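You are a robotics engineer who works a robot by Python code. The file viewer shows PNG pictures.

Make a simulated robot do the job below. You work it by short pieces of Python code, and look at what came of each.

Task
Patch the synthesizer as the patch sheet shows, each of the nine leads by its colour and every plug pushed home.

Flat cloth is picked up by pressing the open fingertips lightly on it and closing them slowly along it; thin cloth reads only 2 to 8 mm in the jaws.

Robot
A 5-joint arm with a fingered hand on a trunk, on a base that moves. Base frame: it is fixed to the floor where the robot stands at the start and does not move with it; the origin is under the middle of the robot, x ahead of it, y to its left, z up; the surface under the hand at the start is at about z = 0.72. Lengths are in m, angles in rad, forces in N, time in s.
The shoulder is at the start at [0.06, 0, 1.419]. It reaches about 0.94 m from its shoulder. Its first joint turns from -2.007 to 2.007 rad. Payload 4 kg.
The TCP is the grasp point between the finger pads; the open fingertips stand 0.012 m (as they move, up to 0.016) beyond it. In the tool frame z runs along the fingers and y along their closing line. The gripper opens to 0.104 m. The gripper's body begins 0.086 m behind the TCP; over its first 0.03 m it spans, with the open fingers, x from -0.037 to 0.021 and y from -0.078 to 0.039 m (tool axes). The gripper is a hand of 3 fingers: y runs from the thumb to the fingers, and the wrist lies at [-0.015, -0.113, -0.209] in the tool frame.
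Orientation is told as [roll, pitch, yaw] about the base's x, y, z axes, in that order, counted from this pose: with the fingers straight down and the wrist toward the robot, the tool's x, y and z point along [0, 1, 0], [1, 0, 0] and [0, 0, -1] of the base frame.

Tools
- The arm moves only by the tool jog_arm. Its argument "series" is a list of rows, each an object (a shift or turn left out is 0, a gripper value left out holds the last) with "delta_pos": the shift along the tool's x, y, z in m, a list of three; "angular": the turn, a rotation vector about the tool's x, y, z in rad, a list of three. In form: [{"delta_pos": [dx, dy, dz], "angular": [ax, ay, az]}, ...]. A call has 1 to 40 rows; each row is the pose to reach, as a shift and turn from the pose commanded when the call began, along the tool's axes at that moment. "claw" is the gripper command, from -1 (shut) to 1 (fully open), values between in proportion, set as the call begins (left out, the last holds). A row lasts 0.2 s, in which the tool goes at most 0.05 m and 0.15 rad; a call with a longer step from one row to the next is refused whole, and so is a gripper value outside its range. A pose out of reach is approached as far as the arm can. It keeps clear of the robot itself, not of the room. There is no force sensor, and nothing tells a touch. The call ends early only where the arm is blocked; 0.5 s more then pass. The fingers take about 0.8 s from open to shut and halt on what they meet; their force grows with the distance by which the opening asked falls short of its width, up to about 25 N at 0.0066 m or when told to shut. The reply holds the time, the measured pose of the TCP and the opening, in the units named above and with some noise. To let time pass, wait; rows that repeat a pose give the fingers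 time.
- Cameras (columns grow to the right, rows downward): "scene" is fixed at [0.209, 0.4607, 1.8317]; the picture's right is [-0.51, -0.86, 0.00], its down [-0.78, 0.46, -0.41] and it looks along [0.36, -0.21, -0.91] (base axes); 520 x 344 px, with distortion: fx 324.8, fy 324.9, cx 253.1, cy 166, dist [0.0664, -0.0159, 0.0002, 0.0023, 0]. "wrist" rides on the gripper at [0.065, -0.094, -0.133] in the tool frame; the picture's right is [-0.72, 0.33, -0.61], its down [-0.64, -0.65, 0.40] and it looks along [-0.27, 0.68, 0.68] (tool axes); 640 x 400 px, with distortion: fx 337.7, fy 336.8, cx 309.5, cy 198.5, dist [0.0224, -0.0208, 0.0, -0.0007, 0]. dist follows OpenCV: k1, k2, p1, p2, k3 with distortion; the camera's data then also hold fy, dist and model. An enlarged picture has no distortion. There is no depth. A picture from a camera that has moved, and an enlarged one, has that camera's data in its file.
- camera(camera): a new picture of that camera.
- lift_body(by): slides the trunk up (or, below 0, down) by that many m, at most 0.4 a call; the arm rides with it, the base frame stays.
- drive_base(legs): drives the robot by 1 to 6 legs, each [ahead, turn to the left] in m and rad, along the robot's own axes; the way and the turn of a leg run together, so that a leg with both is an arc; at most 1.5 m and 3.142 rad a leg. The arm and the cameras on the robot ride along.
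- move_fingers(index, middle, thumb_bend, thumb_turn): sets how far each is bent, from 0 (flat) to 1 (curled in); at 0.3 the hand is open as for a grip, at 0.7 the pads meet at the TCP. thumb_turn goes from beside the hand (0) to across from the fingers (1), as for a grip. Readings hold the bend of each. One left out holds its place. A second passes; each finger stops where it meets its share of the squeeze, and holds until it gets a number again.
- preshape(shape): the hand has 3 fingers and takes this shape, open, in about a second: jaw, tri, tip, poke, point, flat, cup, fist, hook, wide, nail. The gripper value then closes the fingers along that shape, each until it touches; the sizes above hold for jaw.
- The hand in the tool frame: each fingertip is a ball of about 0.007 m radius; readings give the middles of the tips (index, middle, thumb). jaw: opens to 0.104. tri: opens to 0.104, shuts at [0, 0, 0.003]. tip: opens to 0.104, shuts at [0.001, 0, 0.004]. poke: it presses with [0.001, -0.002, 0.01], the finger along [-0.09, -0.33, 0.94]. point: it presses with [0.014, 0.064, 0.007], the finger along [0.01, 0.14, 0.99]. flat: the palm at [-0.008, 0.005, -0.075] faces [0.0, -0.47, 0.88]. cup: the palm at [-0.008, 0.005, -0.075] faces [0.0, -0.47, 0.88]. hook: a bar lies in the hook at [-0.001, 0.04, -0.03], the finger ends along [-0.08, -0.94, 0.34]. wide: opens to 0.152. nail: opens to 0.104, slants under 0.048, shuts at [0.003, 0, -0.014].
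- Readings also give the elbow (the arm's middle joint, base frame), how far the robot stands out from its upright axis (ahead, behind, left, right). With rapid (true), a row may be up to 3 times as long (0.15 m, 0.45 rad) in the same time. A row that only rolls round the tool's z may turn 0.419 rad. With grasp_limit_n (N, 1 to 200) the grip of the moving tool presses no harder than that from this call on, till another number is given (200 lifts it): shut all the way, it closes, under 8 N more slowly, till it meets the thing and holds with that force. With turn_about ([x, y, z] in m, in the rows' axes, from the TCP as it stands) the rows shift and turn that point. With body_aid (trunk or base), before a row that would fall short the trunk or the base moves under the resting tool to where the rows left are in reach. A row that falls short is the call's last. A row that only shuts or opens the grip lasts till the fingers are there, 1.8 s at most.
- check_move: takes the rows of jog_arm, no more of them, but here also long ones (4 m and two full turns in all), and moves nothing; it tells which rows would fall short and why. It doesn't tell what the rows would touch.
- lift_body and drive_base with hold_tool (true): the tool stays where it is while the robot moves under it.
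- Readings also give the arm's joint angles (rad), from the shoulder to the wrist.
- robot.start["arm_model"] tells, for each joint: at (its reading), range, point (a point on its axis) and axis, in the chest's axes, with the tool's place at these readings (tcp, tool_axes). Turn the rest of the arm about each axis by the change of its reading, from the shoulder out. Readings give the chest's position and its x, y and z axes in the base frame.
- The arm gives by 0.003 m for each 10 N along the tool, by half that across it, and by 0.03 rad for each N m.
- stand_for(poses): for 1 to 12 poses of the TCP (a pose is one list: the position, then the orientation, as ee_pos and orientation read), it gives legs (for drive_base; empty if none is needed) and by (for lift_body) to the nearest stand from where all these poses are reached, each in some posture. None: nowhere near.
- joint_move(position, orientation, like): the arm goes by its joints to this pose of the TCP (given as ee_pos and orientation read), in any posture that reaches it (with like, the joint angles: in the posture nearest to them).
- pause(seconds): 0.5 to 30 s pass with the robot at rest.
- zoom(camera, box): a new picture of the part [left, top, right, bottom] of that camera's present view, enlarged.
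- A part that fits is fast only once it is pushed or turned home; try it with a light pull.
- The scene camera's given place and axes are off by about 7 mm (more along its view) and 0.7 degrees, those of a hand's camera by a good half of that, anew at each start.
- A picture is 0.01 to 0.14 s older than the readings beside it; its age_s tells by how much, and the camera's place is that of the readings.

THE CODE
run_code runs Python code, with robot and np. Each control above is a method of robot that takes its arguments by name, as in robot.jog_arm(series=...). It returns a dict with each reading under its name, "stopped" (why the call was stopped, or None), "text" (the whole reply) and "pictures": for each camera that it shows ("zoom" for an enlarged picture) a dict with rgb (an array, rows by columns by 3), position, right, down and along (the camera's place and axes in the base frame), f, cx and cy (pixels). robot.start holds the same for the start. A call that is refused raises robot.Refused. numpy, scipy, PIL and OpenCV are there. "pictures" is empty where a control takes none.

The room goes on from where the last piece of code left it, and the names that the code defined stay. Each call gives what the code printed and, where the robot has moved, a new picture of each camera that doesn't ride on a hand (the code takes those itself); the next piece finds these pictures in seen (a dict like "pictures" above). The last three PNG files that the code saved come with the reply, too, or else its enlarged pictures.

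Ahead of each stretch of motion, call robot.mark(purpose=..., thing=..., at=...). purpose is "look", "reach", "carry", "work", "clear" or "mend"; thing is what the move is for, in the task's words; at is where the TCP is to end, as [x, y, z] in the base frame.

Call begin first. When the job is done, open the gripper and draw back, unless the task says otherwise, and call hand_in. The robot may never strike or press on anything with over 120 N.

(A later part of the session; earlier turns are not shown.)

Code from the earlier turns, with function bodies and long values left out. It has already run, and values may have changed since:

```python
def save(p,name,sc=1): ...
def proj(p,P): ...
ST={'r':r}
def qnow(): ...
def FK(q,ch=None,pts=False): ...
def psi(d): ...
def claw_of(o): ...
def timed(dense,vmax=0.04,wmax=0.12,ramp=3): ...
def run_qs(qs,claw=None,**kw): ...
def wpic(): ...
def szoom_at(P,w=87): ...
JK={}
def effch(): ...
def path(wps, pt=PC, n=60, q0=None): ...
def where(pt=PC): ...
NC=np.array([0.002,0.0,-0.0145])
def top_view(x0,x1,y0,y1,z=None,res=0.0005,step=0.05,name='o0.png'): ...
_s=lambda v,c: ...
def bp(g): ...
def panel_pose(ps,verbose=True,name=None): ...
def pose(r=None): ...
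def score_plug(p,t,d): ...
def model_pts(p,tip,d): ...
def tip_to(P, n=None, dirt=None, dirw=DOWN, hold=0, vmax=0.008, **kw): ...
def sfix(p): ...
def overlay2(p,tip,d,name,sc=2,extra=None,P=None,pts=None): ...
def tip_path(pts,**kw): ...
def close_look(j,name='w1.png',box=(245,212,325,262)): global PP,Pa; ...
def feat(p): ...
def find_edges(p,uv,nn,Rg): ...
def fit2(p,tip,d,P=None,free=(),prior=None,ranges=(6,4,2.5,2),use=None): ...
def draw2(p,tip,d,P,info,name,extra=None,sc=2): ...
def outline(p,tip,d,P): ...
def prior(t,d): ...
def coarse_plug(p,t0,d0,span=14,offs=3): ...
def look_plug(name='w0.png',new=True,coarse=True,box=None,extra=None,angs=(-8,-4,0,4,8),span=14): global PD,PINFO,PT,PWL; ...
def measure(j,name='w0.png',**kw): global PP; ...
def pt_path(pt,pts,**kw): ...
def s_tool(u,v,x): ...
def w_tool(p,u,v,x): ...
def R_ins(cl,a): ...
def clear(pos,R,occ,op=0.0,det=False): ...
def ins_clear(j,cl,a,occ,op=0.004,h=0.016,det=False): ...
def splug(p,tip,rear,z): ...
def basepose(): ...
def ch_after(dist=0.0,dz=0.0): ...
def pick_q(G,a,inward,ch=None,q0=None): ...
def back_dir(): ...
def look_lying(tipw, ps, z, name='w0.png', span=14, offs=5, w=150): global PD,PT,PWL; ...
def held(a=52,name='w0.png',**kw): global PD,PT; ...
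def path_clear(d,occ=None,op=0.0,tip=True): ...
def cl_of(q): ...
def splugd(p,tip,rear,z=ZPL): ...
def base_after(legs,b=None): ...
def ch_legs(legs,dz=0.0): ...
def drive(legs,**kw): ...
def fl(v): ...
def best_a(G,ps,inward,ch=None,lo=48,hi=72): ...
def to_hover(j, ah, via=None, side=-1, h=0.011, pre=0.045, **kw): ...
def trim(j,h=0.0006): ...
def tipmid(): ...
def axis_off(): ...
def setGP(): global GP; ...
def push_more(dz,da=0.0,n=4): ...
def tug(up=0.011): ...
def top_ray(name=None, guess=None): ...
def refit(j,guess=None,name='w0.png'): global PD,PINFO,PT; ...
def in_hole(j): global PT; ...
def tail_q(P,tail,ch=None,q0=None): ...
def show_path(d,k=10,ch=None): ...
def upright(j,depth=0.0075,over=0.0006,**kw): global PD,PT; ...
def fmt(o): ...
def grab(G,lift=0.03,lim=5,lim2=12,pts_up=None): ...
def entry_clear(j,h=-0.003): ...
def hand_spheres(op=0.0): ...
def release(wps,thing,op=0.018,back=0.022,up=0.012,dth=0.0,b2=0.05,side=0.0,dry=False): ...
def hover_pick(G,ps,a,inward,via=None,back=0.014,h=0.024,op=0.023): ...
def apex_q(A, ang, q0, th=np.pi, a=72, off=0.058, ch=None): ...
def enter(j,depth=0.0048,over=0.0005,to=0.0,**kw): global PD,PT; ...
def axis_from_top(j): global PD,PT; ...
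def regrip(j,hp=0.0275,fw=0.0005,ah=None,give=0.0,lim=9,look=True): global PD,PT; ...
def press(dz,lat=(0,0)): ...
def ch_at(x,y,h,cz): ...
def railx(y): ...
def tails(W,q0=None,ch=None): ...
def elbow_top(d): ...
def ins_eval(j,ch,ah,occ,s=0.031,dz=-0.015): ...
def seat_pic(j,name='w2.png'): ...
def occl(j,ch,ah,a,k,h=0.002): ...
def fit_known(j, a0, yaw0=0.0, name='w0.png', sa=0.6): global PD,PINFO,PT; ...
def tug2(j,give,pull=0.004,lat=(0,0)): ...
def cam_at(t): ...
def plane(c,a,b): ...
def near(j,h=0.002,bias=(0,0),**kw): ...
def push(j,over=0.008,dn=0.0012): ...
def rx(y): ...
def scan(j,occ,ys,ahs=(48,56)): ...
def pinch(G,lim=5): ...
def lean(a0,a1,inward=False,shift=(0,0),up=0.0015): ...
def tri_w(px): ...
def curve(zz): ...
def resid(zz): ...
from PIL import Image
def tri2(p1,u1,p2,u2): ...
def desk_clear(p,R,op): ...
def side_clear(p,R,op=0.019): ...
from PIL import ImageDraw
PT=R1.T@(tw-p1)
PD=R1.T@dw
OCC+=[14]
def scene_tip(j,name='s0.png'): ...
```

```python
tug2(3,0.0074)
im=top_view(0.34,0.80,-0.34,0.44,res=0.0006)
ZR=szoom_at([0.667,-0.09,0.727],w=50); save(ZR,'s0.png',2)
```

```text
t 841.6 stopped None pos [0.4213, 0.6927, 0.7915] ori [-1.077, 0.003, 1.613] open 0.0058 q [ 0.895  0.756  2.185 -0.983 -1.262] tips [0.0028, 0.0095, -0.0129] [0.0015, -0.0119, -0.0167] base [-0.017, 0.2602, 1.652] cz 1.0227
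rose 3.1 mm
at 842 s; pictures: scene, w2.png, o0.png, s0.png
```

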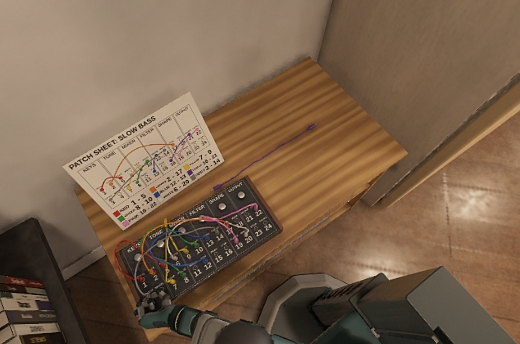

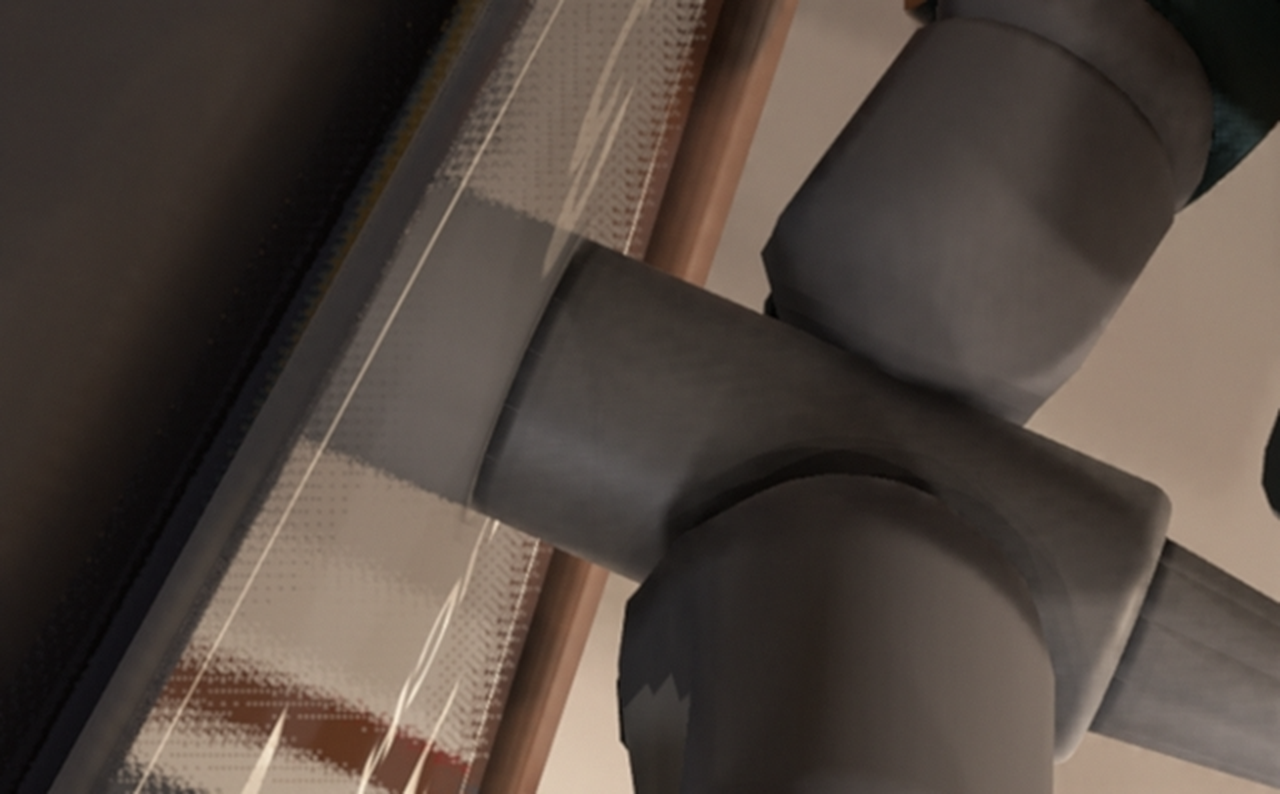

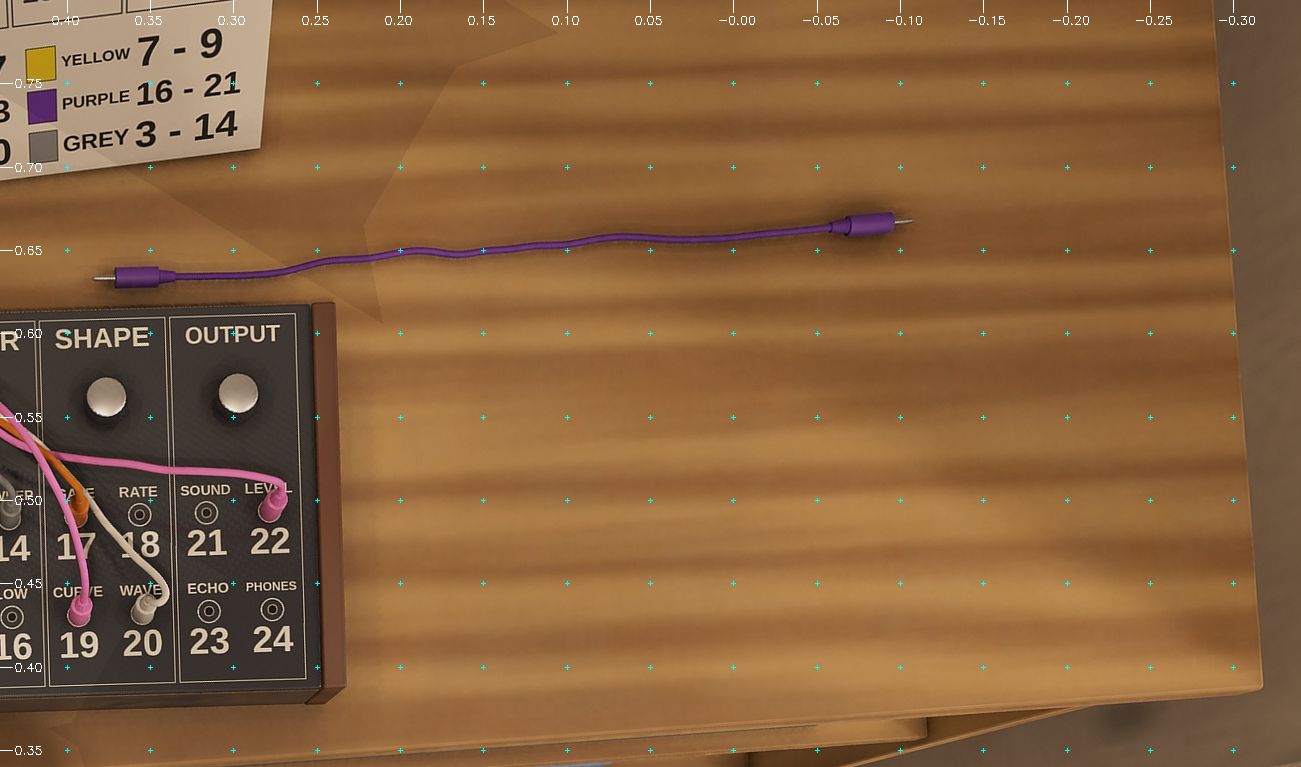

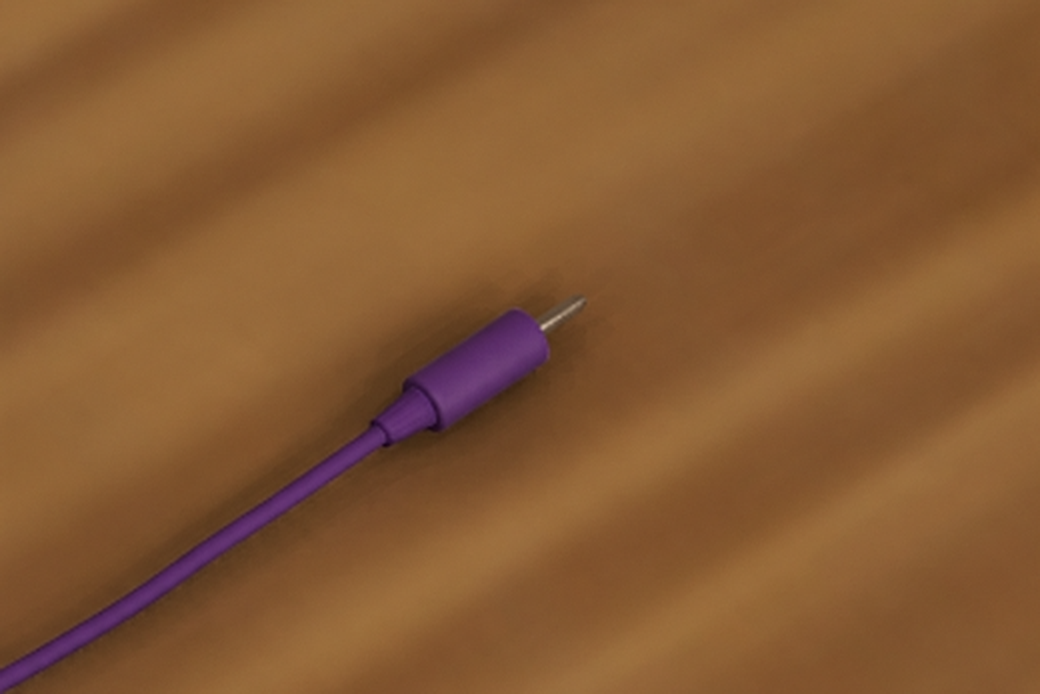

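```python
OCC+=[3]
TR,psR=splugd(ZR,(586,297),(421,405)); GR=TR-0.027*psi(psR); GR[2]=0.727; print(GR)
ch=ch_at(0.0,-0.12,1.585,1.0225)
for a in (86,90,94):
    print(a,[(np.round(q,2).tolist(),round(float(e),3),round(p_-180)) for q,e,p_ in (pick_q(GR,a,False,ch),pick_q([0.43,-0.23,0.727],a,False,ch))])
for GL in ([0.605,0.165,0.727],[0.61,0.19,0.727]):
    for a in (54,58):
        q,e,p_=pick_q(GL,a,False,ch); p,R=FK(q,ch); o=clear(p,R,OCC,0.019,True); o.pop('panel'); print(GL,a,np.round(q,2),'e %.3f psi %.0f side %.0f plugs %.0f'%(e,p_,side_clear(p,R)*1e3,min(o.values())*1e3))
for j,ys in ((21,(-0.12,0.0,0.08,0.14,0.2,0.28)),(16,(0.15,0.22,0.28,0.34,0.42))):
    for by in ys:
        ch=ch_at(rx(by)+0.004,by,1.62,1.0225)
        for ah in (52,60): print(j,by,ins_eval(j,ch,ah,OCC).split('open')[0])
```

```text
tip [ 0.6678 -0.1079  0.727 ] psi -85.2 len 0.0403
[ 0.66558054 -0.08097651  0.727     ]
86 [([1.64, 0.98, 1.5, 0.0, 0.12], 0.0, -99), ([1.95, 0.69, 2.27, -0.46, 0.08], 0.095, -115)]
90 [([1.64, 0.99, 1.49, 0.01, 0.0], 0.0, -93), ([1.95, 0.68, 2.26, -0.45, -0.03], 0.081, -110)]
94 [([1.63, 0.99, 1.49, 0.01, -0.11], 0.0, -88), ([1.95, 0.68, 2.26, -0.45, -0.14], 0.067, -105)]
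[0.605, 0.165, 0.727] 54 [ 1.27  0.96  1.77 -0.47  0.88] e 0.000 psi 70 side 65 plugs 96
[0.605, 0.165, 0.727] 58 [ 1.27  0.95  1.75 -0.39  0.8 ] e 0.000 psi 72 side 66 plugs 93
[0.61, 0.19, 0.727] 54 [ 1.24  0.98  1.72 -0.43  0.88] e 0.000 psi 71 side 41 plugs 78
[0.61, 0.19, 0.727] 58 [ 1.24  0.97  1.7  -0.36  0.8 ] e 0.000 psi 74 side 43 plugs 76
21 -0.12 ah 52 q [ 0.91  0.76  1.98 -0.66 -1.13] e 0.000 cl 86.4 {20: 5.7, 22: -3.6, 'panel': 7.3} 
21 -0.12 ah 60 q [ 0.91  0.8   2.01 -0.83 -1.24] e 0.000 cl 89.3 {20: -3.5, 22: -4.7, 'panel': 7.4} 
21 0.0 ah 52 q [ 1.09  0.68  2.19 -0.79 -1.13] e 0.000 cl 76.5 {20: 12.1, 17: 17.8, 22: 2.2, 'panel': 7.3} 
21 0.0 ah 60 q [ 1.08  0.73  2.22 -0.97 -1.24] e 0.000 cl 79.4 {20: 2.4, 17: 19.2, 22: 1.1, 19: 16.2, 'panel': 7.4} 
21 0.08 ah 52 q [ 1.22  0.65  2.29 -0.86 -1.13] e 0.000 cl 68.7 {20: 14.5, 17: 15.5, 22: 6.3, 'panel': 7.3} 
21 0.08 ah 60 q [ 1.22  0.7   2.31 -1.04 -1.24] e 0.000 cl 71.7 {20: 5.0, 17: 16.1, 22: 5.2, 19: 13.9, 'panel': 7.4} 
21 0.14 ah 52 q [ 1.33  0.63  2.34 -0.89 -1.13] e 0.000 cl 62.3 {20: 15.3, 17: 13.8, 22: 9.4, 'panel': 7.3} 
21 0.14 ah 60 q [ 1.33  0.69  2.36 -1.08 -1.24] e 0.000 cl 65.3 {20: 5.6, 17: 13.5, 22: 8.5, 19: 11.7, 'panel': 7.4} 
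21 0.2 ah 52 q [ 1.45  0.62  2.37 -0.91 -1.13] e 0.000 cl 55.5 {20: 16.1, 17: 10.9, 22: 12.4, 'panel': 7.3} 
21 0.2 ah 60 q [ 1.44  0.69  2.39 -1.1  -1.24] e 0.000 cl 58.5 {20: 6.3, 17: 10.7, 22: 11.5, 19: 11.4, 'panel': 7.4} 
21 0.28 ah 52 q [ 1.61  0.62  2.37 -0.91 -1.13] e 0.000 cl 46.3 {20: 13.9, 17: 7.5, 22: 15.9, 'panel': 7.3} 
21 0.28 ah 60 q [ 1.61  0.69  2.39 -1.1  -1.24] e 0.000 cl 49.3 {20: 7.3, 17: 5.5, 22: 15.1, 19: 11.9, 'panel': 7.4} 
16 0.15 ah 52 q [ 1.1   0.62  2.4  -0.94 -1.13] e 0.000 cl 75.6 {12: 17.5, 19: 3.5, 'panel': 7.3} 
16 0.15 ah 60 q [ 1.09  0.68  2.42 -1.13 -1.24] e 0.000 cl 78.6 {12: 18.8, 19: 2.4, 'panel': 7.4} 
16 0.22 ah 52 q [ 1.24  0.6   2.48 -1.   -1.13] e 0.000 cl 67.8 {12: 15.3, 19: 7.9, 'panel': 7.3} 
16 0.22 ah 60 q [ 1.23  0.67  2.5  -1.19 -1.24] e 0.000 cl 70.8 {12: 15.8, 19: 6.9, 'panel': 7.4} 
16 0.28 ah 52 q [ 1.36  0.59  2.52 -1.03 -1.13] e 0.000 cl 60.5 {12: 13.3, 19: 11.6, 'panel': 7.3} 
16 0.28 ah 60 q [ 1.36  0.67  2.54 -1.23 -1.24] e 0.000 cl 63.5 {12: 12.8, 19: 10.7, 'panel': 7.4} 
16 0.34 ah 52 q [ 1.5   0.59  2.54 -1.04 -1.13] e 0.000 cl 52.8 {12: 9.7, 19: 15.1, 'panel': 7.3} 
16 0.34 ah 60 q [ 1.49  0.67  2.55 -1.24 -1.24] e 0.000 cl 55.9 {12: 9.6, 19: 14.2, 'panel': 7.4} 
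16 0.42 ah 52 q [ 1.68  0.59  2.53 -1.03 -1.13] e 0.000 cl 42.5 {12: 6.8, 19: 18.8, 'panel': 7.3} 
16 0.42 ah 60 q [ 1.67  0.67  2.54 -1.23 -1.24] e 0.000 cl 45.5 {12: 3.0, 19: 18.1, 'panel': 7.4}
at 842 s; pictures: none, as the robot has not moved
```

```python
release([(np.array([0.37,0.665,0.93]),2.45,-1.1),(np.array([0.42,0.56,1.02]),2.65,-0.6)],'grey lead')
robot.mark(purpose='reach',thing='purple lead, free plug',at=fl(GR))
drive([[-0.47,-0.075]])
z=szoom_at([0.46,0.57,0.82],w=130); save(z,'s1.png',2)
best=min(np.arange(82,99,1.0),key=lambda a:abs(pick_q(GR,a,False)[2]-180-psR)); print(best,pick_q([0.43,-0.23,0.727],best,False)); AP=best
hover_pick(GR,psR+180,AP,False,via=[(np.array([0.60,-0.04,0.90]),2.55,-0.15)],back=0.004,op=0.019)
r_=look_lying(TR,psR,0.727)
```

```text
least room {3: 1.3, 'panel': 7.4}
t 845.9 stopped None pos [0.42, 0.5554, 1.0083] ori [-0.274, 0.22, 0.976] open 0.0181 q [ 1.145  0.145  1.871  0.634 -0.593] tips [0.0035, 0.0169, -0.013] [0.0016, -0.0167, -0.0153] base [-0.017, 0.2602, 1.652] cz 1.0228
t 848.7 stopped None pos [0.4597, 0.0543, 1.0075] ori [-0.276, 0.219, 0.897] open 0.0181 q [ 1.145  0.145  1.871  0.634 -0.595] tips [0.0035, 0.0169, -0.013] [0.0016, -0.0167, -0.0153] base [-0.0031, -0.2053, 1.565] cz 1.023
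91.0 (array([ 1.8021662 ,  0.65502009,  2.34106797, -0.49872477, -0.02974539]), np.float64(2.3621711947585666e-08), np.float64(77.81694662708607))
least clearance (np.float64(0.27), 'panel', 59) lowest tip -0.0482
hand psi 94.9
t 852.2 stopped None pos [0.6659, -0.0869, 0.7368] ori [-0.019, 0.002, 0.089] open 0.0181 q [ 1.501  0.941  1.492  0.063 -0.03 ] tips [0.0035, 0.0169, -0.013] [0.0016, -0.0167, -0.0153] base [-0.0031, -0.2051, 1.565] cz 1.023
tip [-0.0172 -0.0017  0.0064] a -88.9 yaw 0.0 tau -25.1 rb 5.81 [46, 0, 3, 0, 8, 3, 14, 6] alts [(63, -25.9, 0.0), (63, -24.0, 0.0), (63, -24.7, 0.1), (62, -23.9, 0.1), (57, -25.0, 4.0)]
free fit: centre [ 0.6633 -0.0774  0.7307] psi -84.9 pitch -0.0 | on plane [ 0.6659 -0.0788  0.727 ] psi -84.9
at 852 s; pictures: scene, s1.png, w0.png
```

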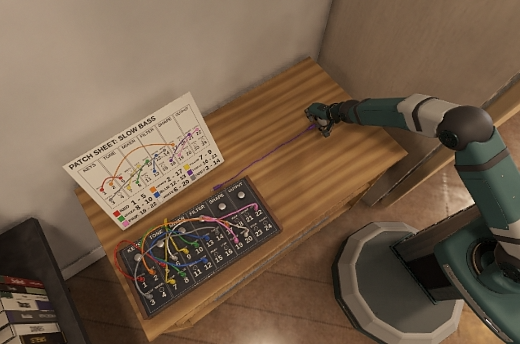

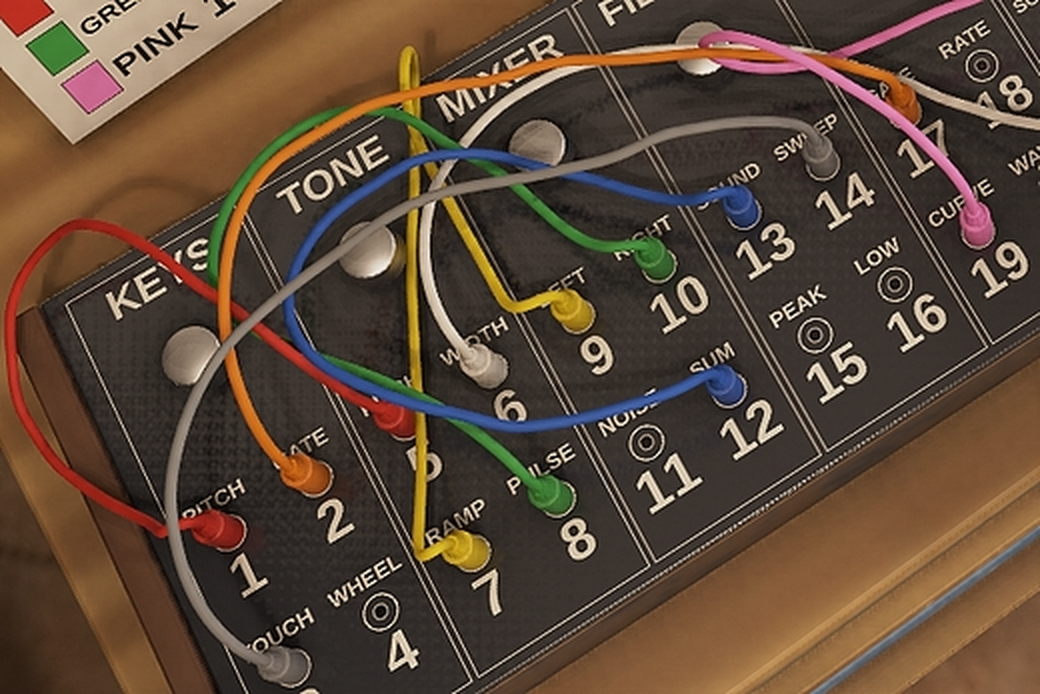

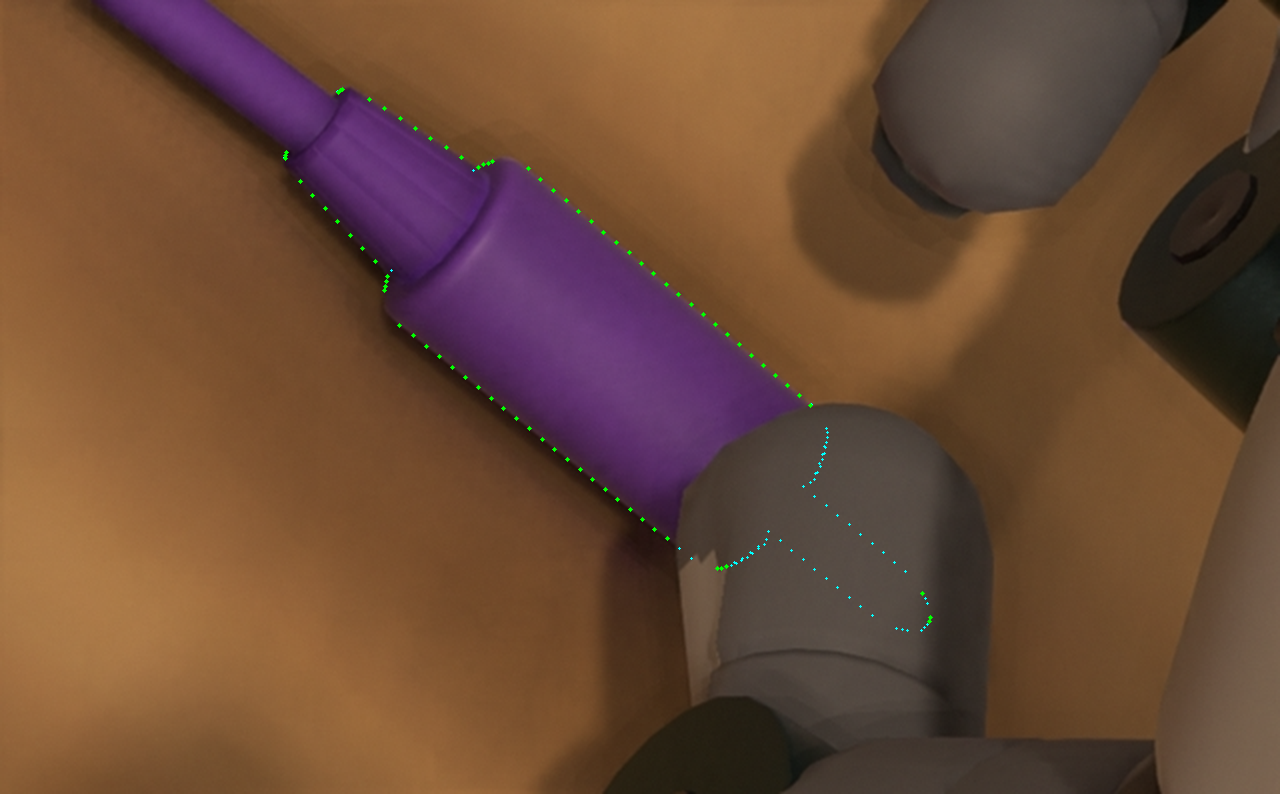

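```python
G=r_[0]-0.027*psi(r_[1])+psi(r_[1]+90)*0.0012; G[2]=0.7268
pinch(G)
if ST['r']['opening']>0.005:
    robot.mark(purpose='carry',thing='purple lead: draw it out from behind the synthesizer',at=[0.435,-0.225,0.715])
    q0=qnow(); th0,ro0=q0[1:4].sum(),q0[4]; p0=where(NC)
    d=path([(p0+[0,-0.008,0.009],th0,ro0),(np.array([0.655,-0.14,0.74]),th0,ro0),(np.array([0.615,-0.205,0.74]),th0,ro0),(np.array([0.53,-0.226,0.74]),th0,ro0),(np.array([0.445,-0.228,0.737]),th0,ro0),(np.array([0.435,-0.229,0.7292]),th0,ro0)],pt=NC,n=90)
    run_qs(timed(d,vmax=0.03),grasp_limit_n=8)
im=top_view(0.34,0.80,-0.34,0.44,res=0.0006)
p=wpic(); save(p,'w1.png',2)
```

```text
t 853.5 stopped None pos [0.6671, -0.084, 0.7129] ori [-0.019, 0.001, 0.096] open 0.0181 q [ 1.496  0.997  1.466  0.033 -0.031] tips [0.0032, 0.0156, -0.0136] [0.0016, -0.0167, -0.0153] base [-0.0031, -0.2051, 1.565] cz 1.023
down at [ 0.6669 -0.0817  0.7274]
t 854.2 stopped None pos [0.6672, -0.0838, 0.713] ori [-0.019, 0.001, 0.096] open 0.0112 q [ 1.496  0.997  1.466  0.033 -0.031] tips [0.0034, 0.0107, -0.0141] [0.0017, -0.0141, -0.0151] base [-0.0031, -0.2051, 1.565] cz 1.023
t 857.3 stopped None pos [0.4345, -0.2321, 0.7147] ori [-0.02, -0.002, -0.2] open 0.0067 q [ 1.794  0.658  2.328 -0.49  -0.035] tips [0.0037, 0.0082, -0.014] [0.0023, -0.0117, -0.0147] base [-0.0031, -0.2051, 1.565] cz 1.023
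at 857 s; pictures: scene, o0.png, w1.png
```

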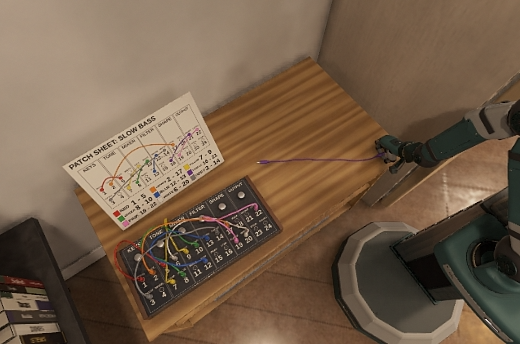

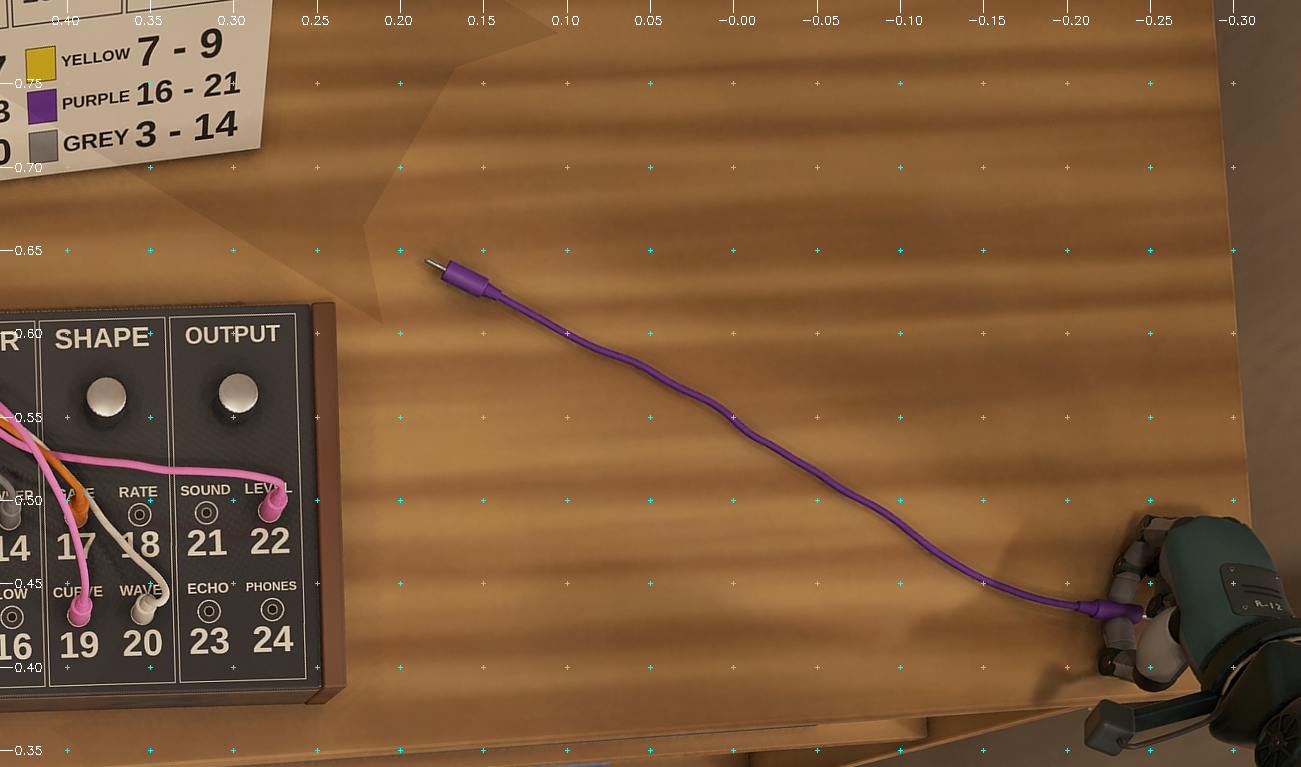

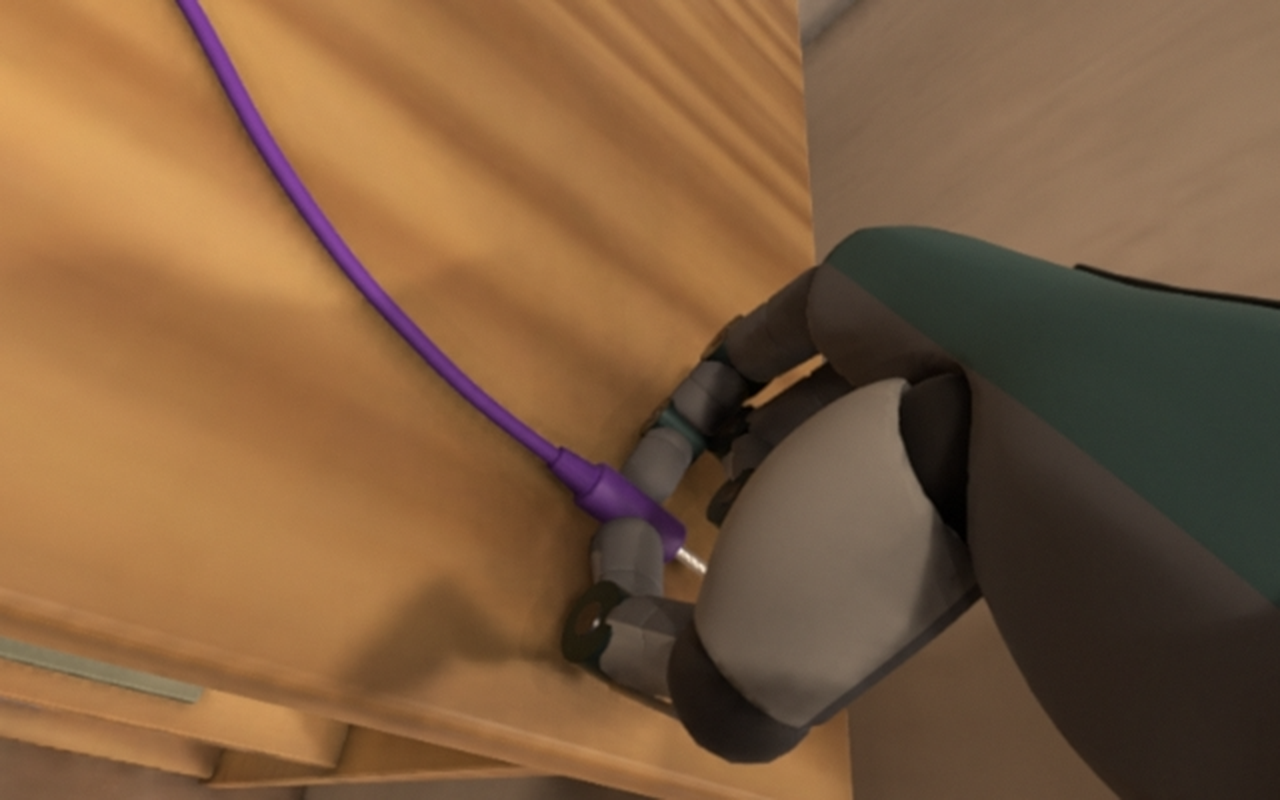

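```python
ZL=szoom_at([0.635,0.165,0.727],w=50); save(ZL,'s0.png',2)
robot.mark(purpose='clear',thing='purple lead, free plug',at=[0.56,-0.03,0.83])
q0=qnow(); th0,ro0=q0[1:4].sum(),q0[4]; p0=where(NC)
d=path([(p0+[0,0,0.02],th0,ro0),(np.array([0.47,-0.17,0.81]),2.45,0.25),(np.array([0.57,-0.03,0.83]),2.35,0.7)],pt=NC)
run_qs(np.vstack([q0,timed(d)]),claw=claw_of(0.019),grasp_limit_n=8)
ZL=szoom_at([0.635,0.165,0.727],w=50); save(ZL,'s0.png',2)
```

```text
t 860.6 stopped None pos [0.5735, -0.024, 0.8162] ori [0.476, -0.008, -0.394] open 0.0199 q [ 1.417  0.592  2.03  -0.271  0.703] tips [0.0031, 0.0174, -0.0128] [0.0021, -0.0179, -0.0158] base [-0.0031, -0.2051, 1.565] cz 1.023
at 861 s; pictures: scene, s0.png
```

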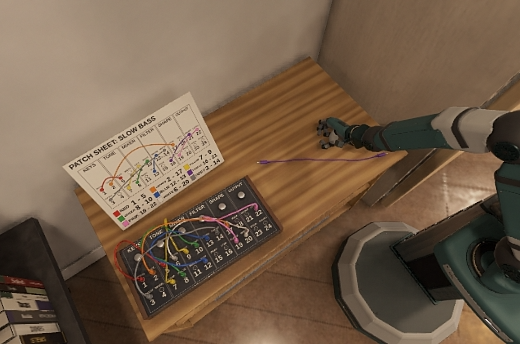

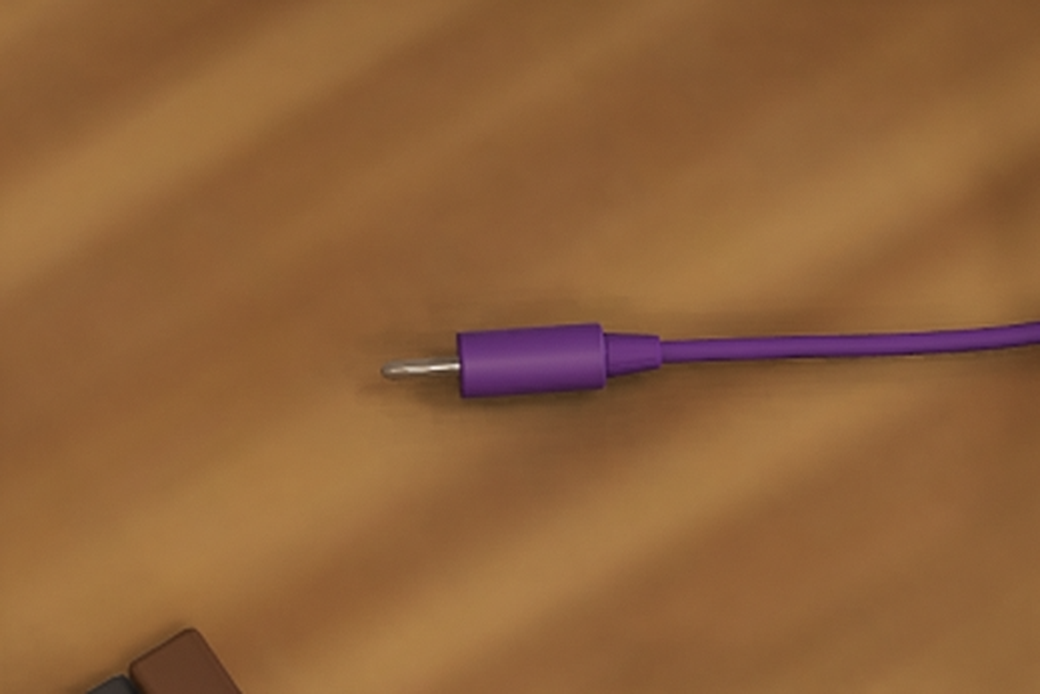

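```python
T,ps=splugd(ZL,(381,372),(604,356)); G=T-0.0315*psi(ps); G[2]=0.727
ys=np.arange(-0.16,0.04,0.01); pp=[pick_q(G,53,False,ch_at(-0.004,y,1.59,1.023))[2] for y in ys]; by=ys[np.argmin(np.abs(np.array(pp)-ps))]; print(by,np.round(pp))
robot.mark(purpose='reach',thing='purple lead, first plug',at=fl(G))
drive([[by-basepose()[1],0.025]])
hover_pick(G,ps,53,False,back=0.012,op=0.019)
r_=look_lying(T,ps,0.727)
```

```text
tip [0.6439 0.1856 0.727 ] psi 63.5 len 0.0401
-0.06999999999999992 [71. 70. 69. 68. 68. 67. 66. 65. 64. 63. 63. 62. 61. 60. 59. 58. 57. 56.
 55. 55.]
t 862.0 stopped None pos [0.5669, 0.1268, 0.8156] ori [0.48, -0.01, -0.369] open 0.0199 q [ 1.419  0.59   2.032 -0.272  0.702] tips [0.0031, 0.0174, -0.0128] [0.0021, -0.0179, -0.0158] base [-0.0009, -0.0677, 1.595] cz 1.0231
least clearance (np.float64(0.0819), 'panel', 59) lowest tip -0.0591
hand psi 62.5
t 863.4 stopped None pos [0.6284, 0.1525, 0.7386] ori [0.644, -0.002, -0.477] open 0.0199 q [ 1.398  0.909  1.792 -0.442  0.894] tips [0.0031, 0.0174, -0.0128] [0.0021, -0.0179, -0.0158] base [-0.0009, -0.0677, 1.595] cz 1.0228
tip [ 0.0234 -0.0029  0.0274] a 52.5 yaw -0.3 tau -16.2 rb 5.85 [36, 20, 20, 0, 0, 5, 1, 3] alts [(61, -16.4, 0.3), (59, -17.2, 2.4), (59, -17.2, 2.4), (58, -17.8, 0.9), (57, -17.7, 0.9)]
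free fit: centre [0.6298 0.161  0.731 ] psi 63.0 pitch -0.6 | on plane [0.6323 0.1607 0.727 ] psi 63.3
at 863 s; pictures: scene, w0.png
```

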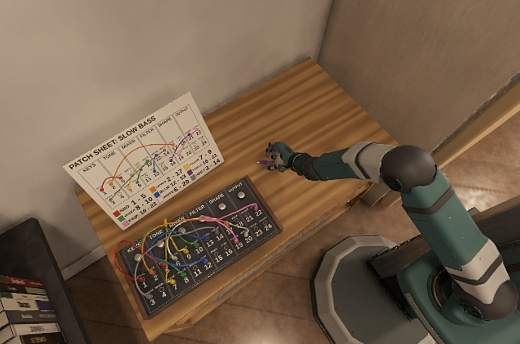

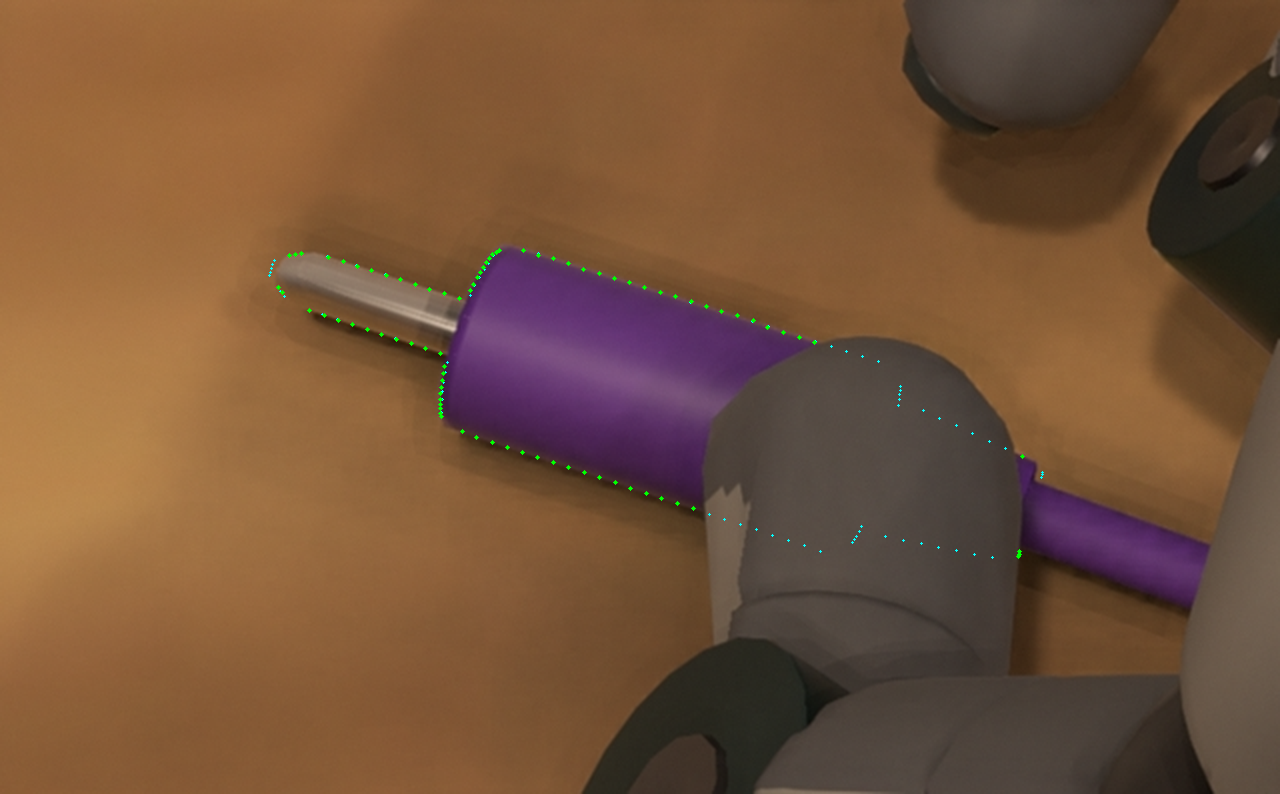

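```python
G=r_[0]-0.032*psi(r_[1])+psi(r_[1]-90)*0.0012; G[2]=0.7266
pinch(G)
held(a=53,name='w1.png'); o_=axis_off(); print(o_)
if ST['r']['opening']>0.005 and np.linalg.norm(o_[1])<0.0022:
    robot.mark(purpose='carry',thing='purple lead, first plug, to jack 21',at=fl(JK[21]+[0,0,0.045]))
    p0=where(NC); q0=qnow()
    d=path([(p0+[-0.003,-0.005,0.03],q0[1:4].sum(),q0[4]),(np.array([0.575,0.10,0.85]),2.28,0.15),(np.array([0.51,0.055,0.92]),2.25,-1.05)],pt=NC)
    run_qs(timed(d),grasp_limit_n=9)
    drive([[0.245,0.055]])
    held(a=55,span=24); print(axis_off(),where(NC))
    print(ins_eval(21,effch(),52,OCC))
z=szoom_at([0.47,0.12,0.76],w=150); save(z,'s1.png',2)
```

```text
t 864.6 stopped None pos [0.6334, 0.1623, 0.7151] ori [0.645, -0.003, -0.467] open 0.0199 q [ 1.386  0.979  1.738 -0.459  0.895] tips [0.0031, 0.0174, -0.0128] [0.0029, -0.0185, -0.0156] base [-0.0009, -0.0677, 1.595] cz 1.0229
down at [0.6302 0.156  0.7279]
t 865.4 stopped None pos [0.6338, 0.1621, 0.7149] ori [0.645, -0.001, -0.467] open 0.0108 q [ 1.386  0.979  1.738 -0.457  0.895] tips [0.0034, 0.0098, -0.0134] [0.0027, -0.0144, -0.0145] base [-0.0009, -0.0677, 1.595] cz 1.0228
tip [ 0.0308 -0.0019  0.0008] a 59.1 yaw 1.9 tau -9.6 rb 5.98 [33, 19, 20, 0, 4, 3, 12, 6] alts [(67, -9.5, -0.1), (67, -9.6, -0.1), (67, -9.9, -0.1), (67, -9.7, -0.1), (62, -12.3, 0.8)]
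pinch to tip 32.6 mm, axis off the pinch [ 0.9 -1.  -1.4]
(np.float64(0.03139963616504722), array([ 0.00085583, -0.00063651, -0.00138654]))
t 871.0 stopped None pos [0.5174, 0.0482, 0.9098] ori [-0.741, 0.071, 0.921] open 0.0063 q [ 1.44   0.237  2.26  -0.243 -1.049] tips [0.0043, 0.0097, -0.014] [0.003, -0.0135, -0.0145] base [-0.0009, -0.0677, 1.595] cz 1.0228
t 873.1 stopped None pos [0.4991, 0.3259, 0.9111] ori [-0.741, 0.071, 0.972] open 0.0063 q [ 1.44   0.236  2.26  -0.244 -1.049] tips [0.0032, 0.0088, -0.0132] [0.003, -0.0135, -0.0145] base [-0.0143, 0.1807, 1.643] cz 1.0221
tip [ 0.0312 -0.0019  0.0009] a 66.2 yaw -0.1 tau -2.5 rb 5.94 [25, 17, 20, 0, 1, 6, 10, 6] alts [(60, -1.7, -0.7), (60, -2.4, -0.1), (60, -2.2, -0.1), (59, -2.3, -0.1), (55, -8.9, -0.2)]
pinch to tip 32.9 mm, axis off the pinch [-0.9  0.2  2.1]
(np.float64(0.03165530387666642), array([-0.00088358,  0.00052094,  0.00200705])) [0.49016999 0.33279641 0.92042441]
ah 52 q [ 1.44  0.63  2.36 -0.9  -1.13] e 0.000 cl 57.7 {20: 15.9, 17: 11.9, 22: 11.5, 'panel': 7.3} open {20: 15.9, 17: 10.4, 22: 10.8, 'panel': 7.3}
at 873 s; pictures: scene, w1.png, w0.png, s1.png
```

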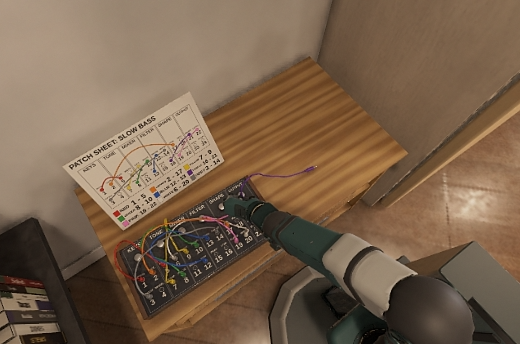

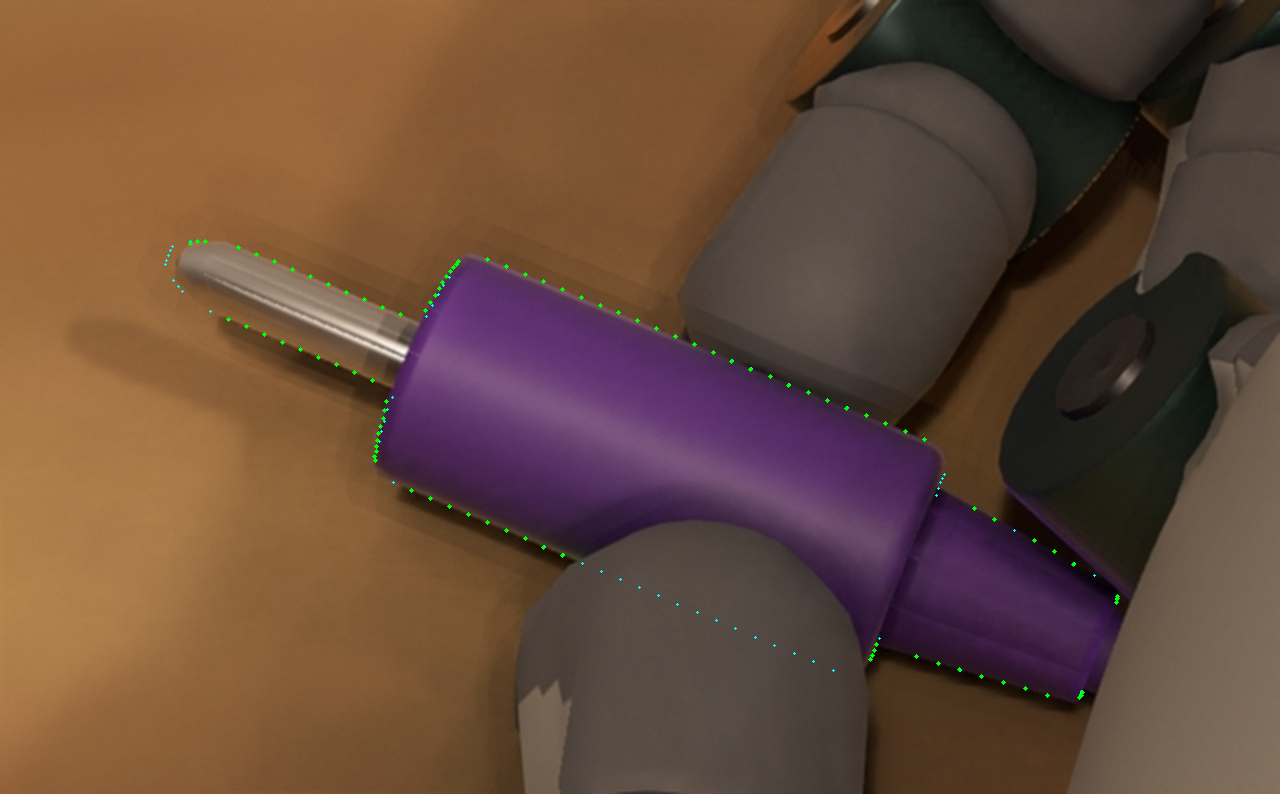

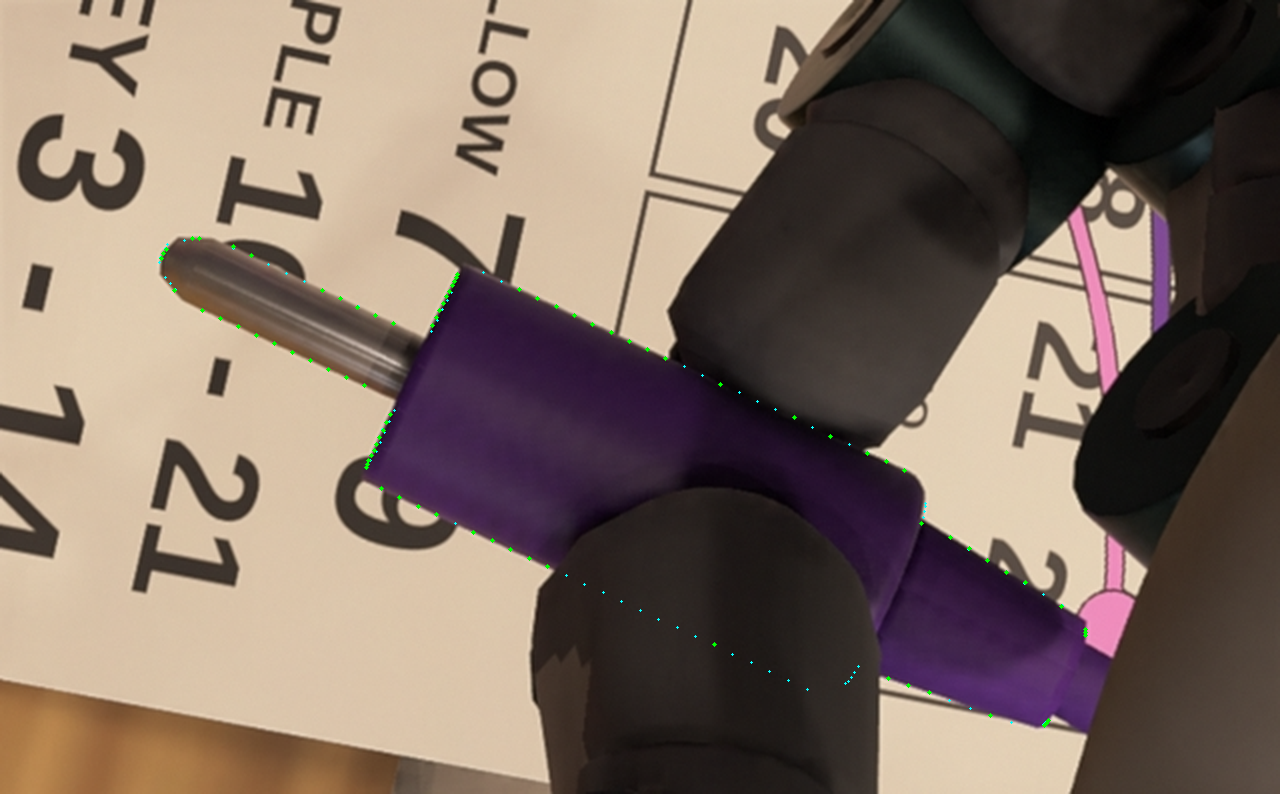

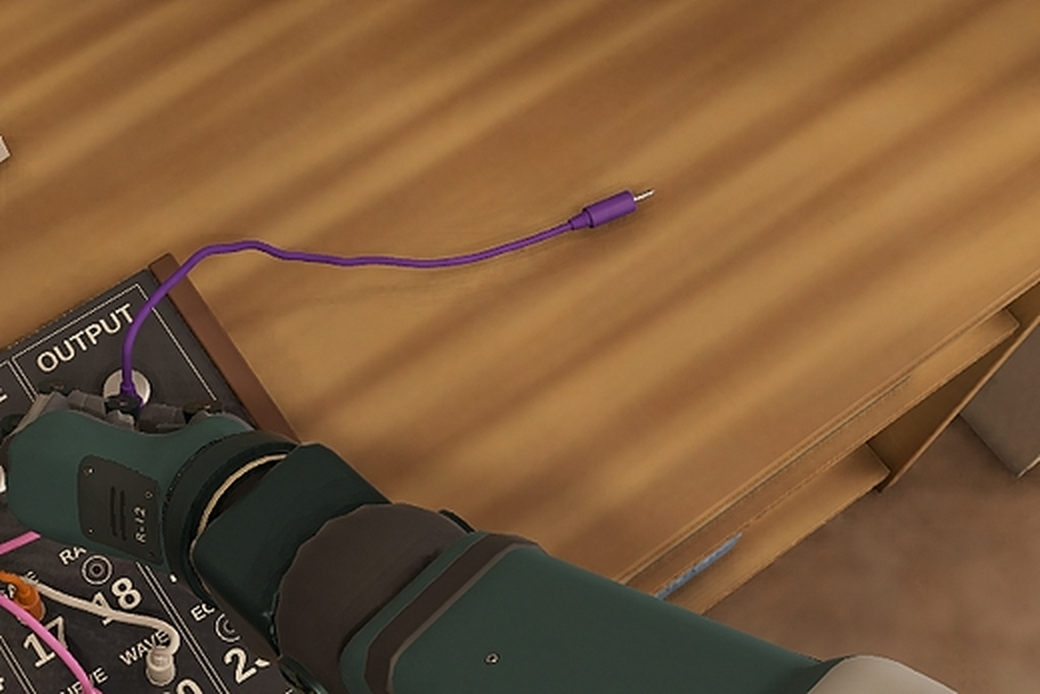

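```python
e=to_hover(21,55,side=0.2,pre=0.04)
print(axis_off())
scene_tip(21)
```

```text
least clearance (np.float64(0.0137), 22, 59) lowest tip 0.0110
cl 58.8
t 874.5 stopped None pos [0.4932, 0.3166, 0.8191] ori [-0.959, -0.003, 1.026] open 0.0056 q [ 1.445  0.553  2.388 -0.895 -1.169] tips [0.003, 0.0099, -0.0132] [0.0026, -0.0117, -0.0159] base [-0.0143, 0.1805, 1.642] cz 1.0221
panel: n 436 in 434 med 0.15 dx [ 2.3 -0.3  1.3 -2.7  1.4 -2.5] sd [0.02 0.01 0.01 0.16 0.18 0.19]
tip [ 0.0322 -0.0031 -0.001 ] a 69.3 yaw -1.3 tau 0.2 rb 5.91 [24, 20, 20, 0, 0, 7, 13, 6] alts [(65, 0.3, 0.3), (65, 0.4, 0.3), (65, -2.0, 2.4), (64, -2.0, 2.4), (64, -2.0, 2.4)]
tip - jack [-2.43  1.09 12.93] axis [-0.224  0.111 -0.968] tilt 14.5
(np.float64(0.03239071756233383), array([-0.00084619, -0.00141934,  0.00214743]))
at 875 s; pictures: scene, w0.png, s0.png
```

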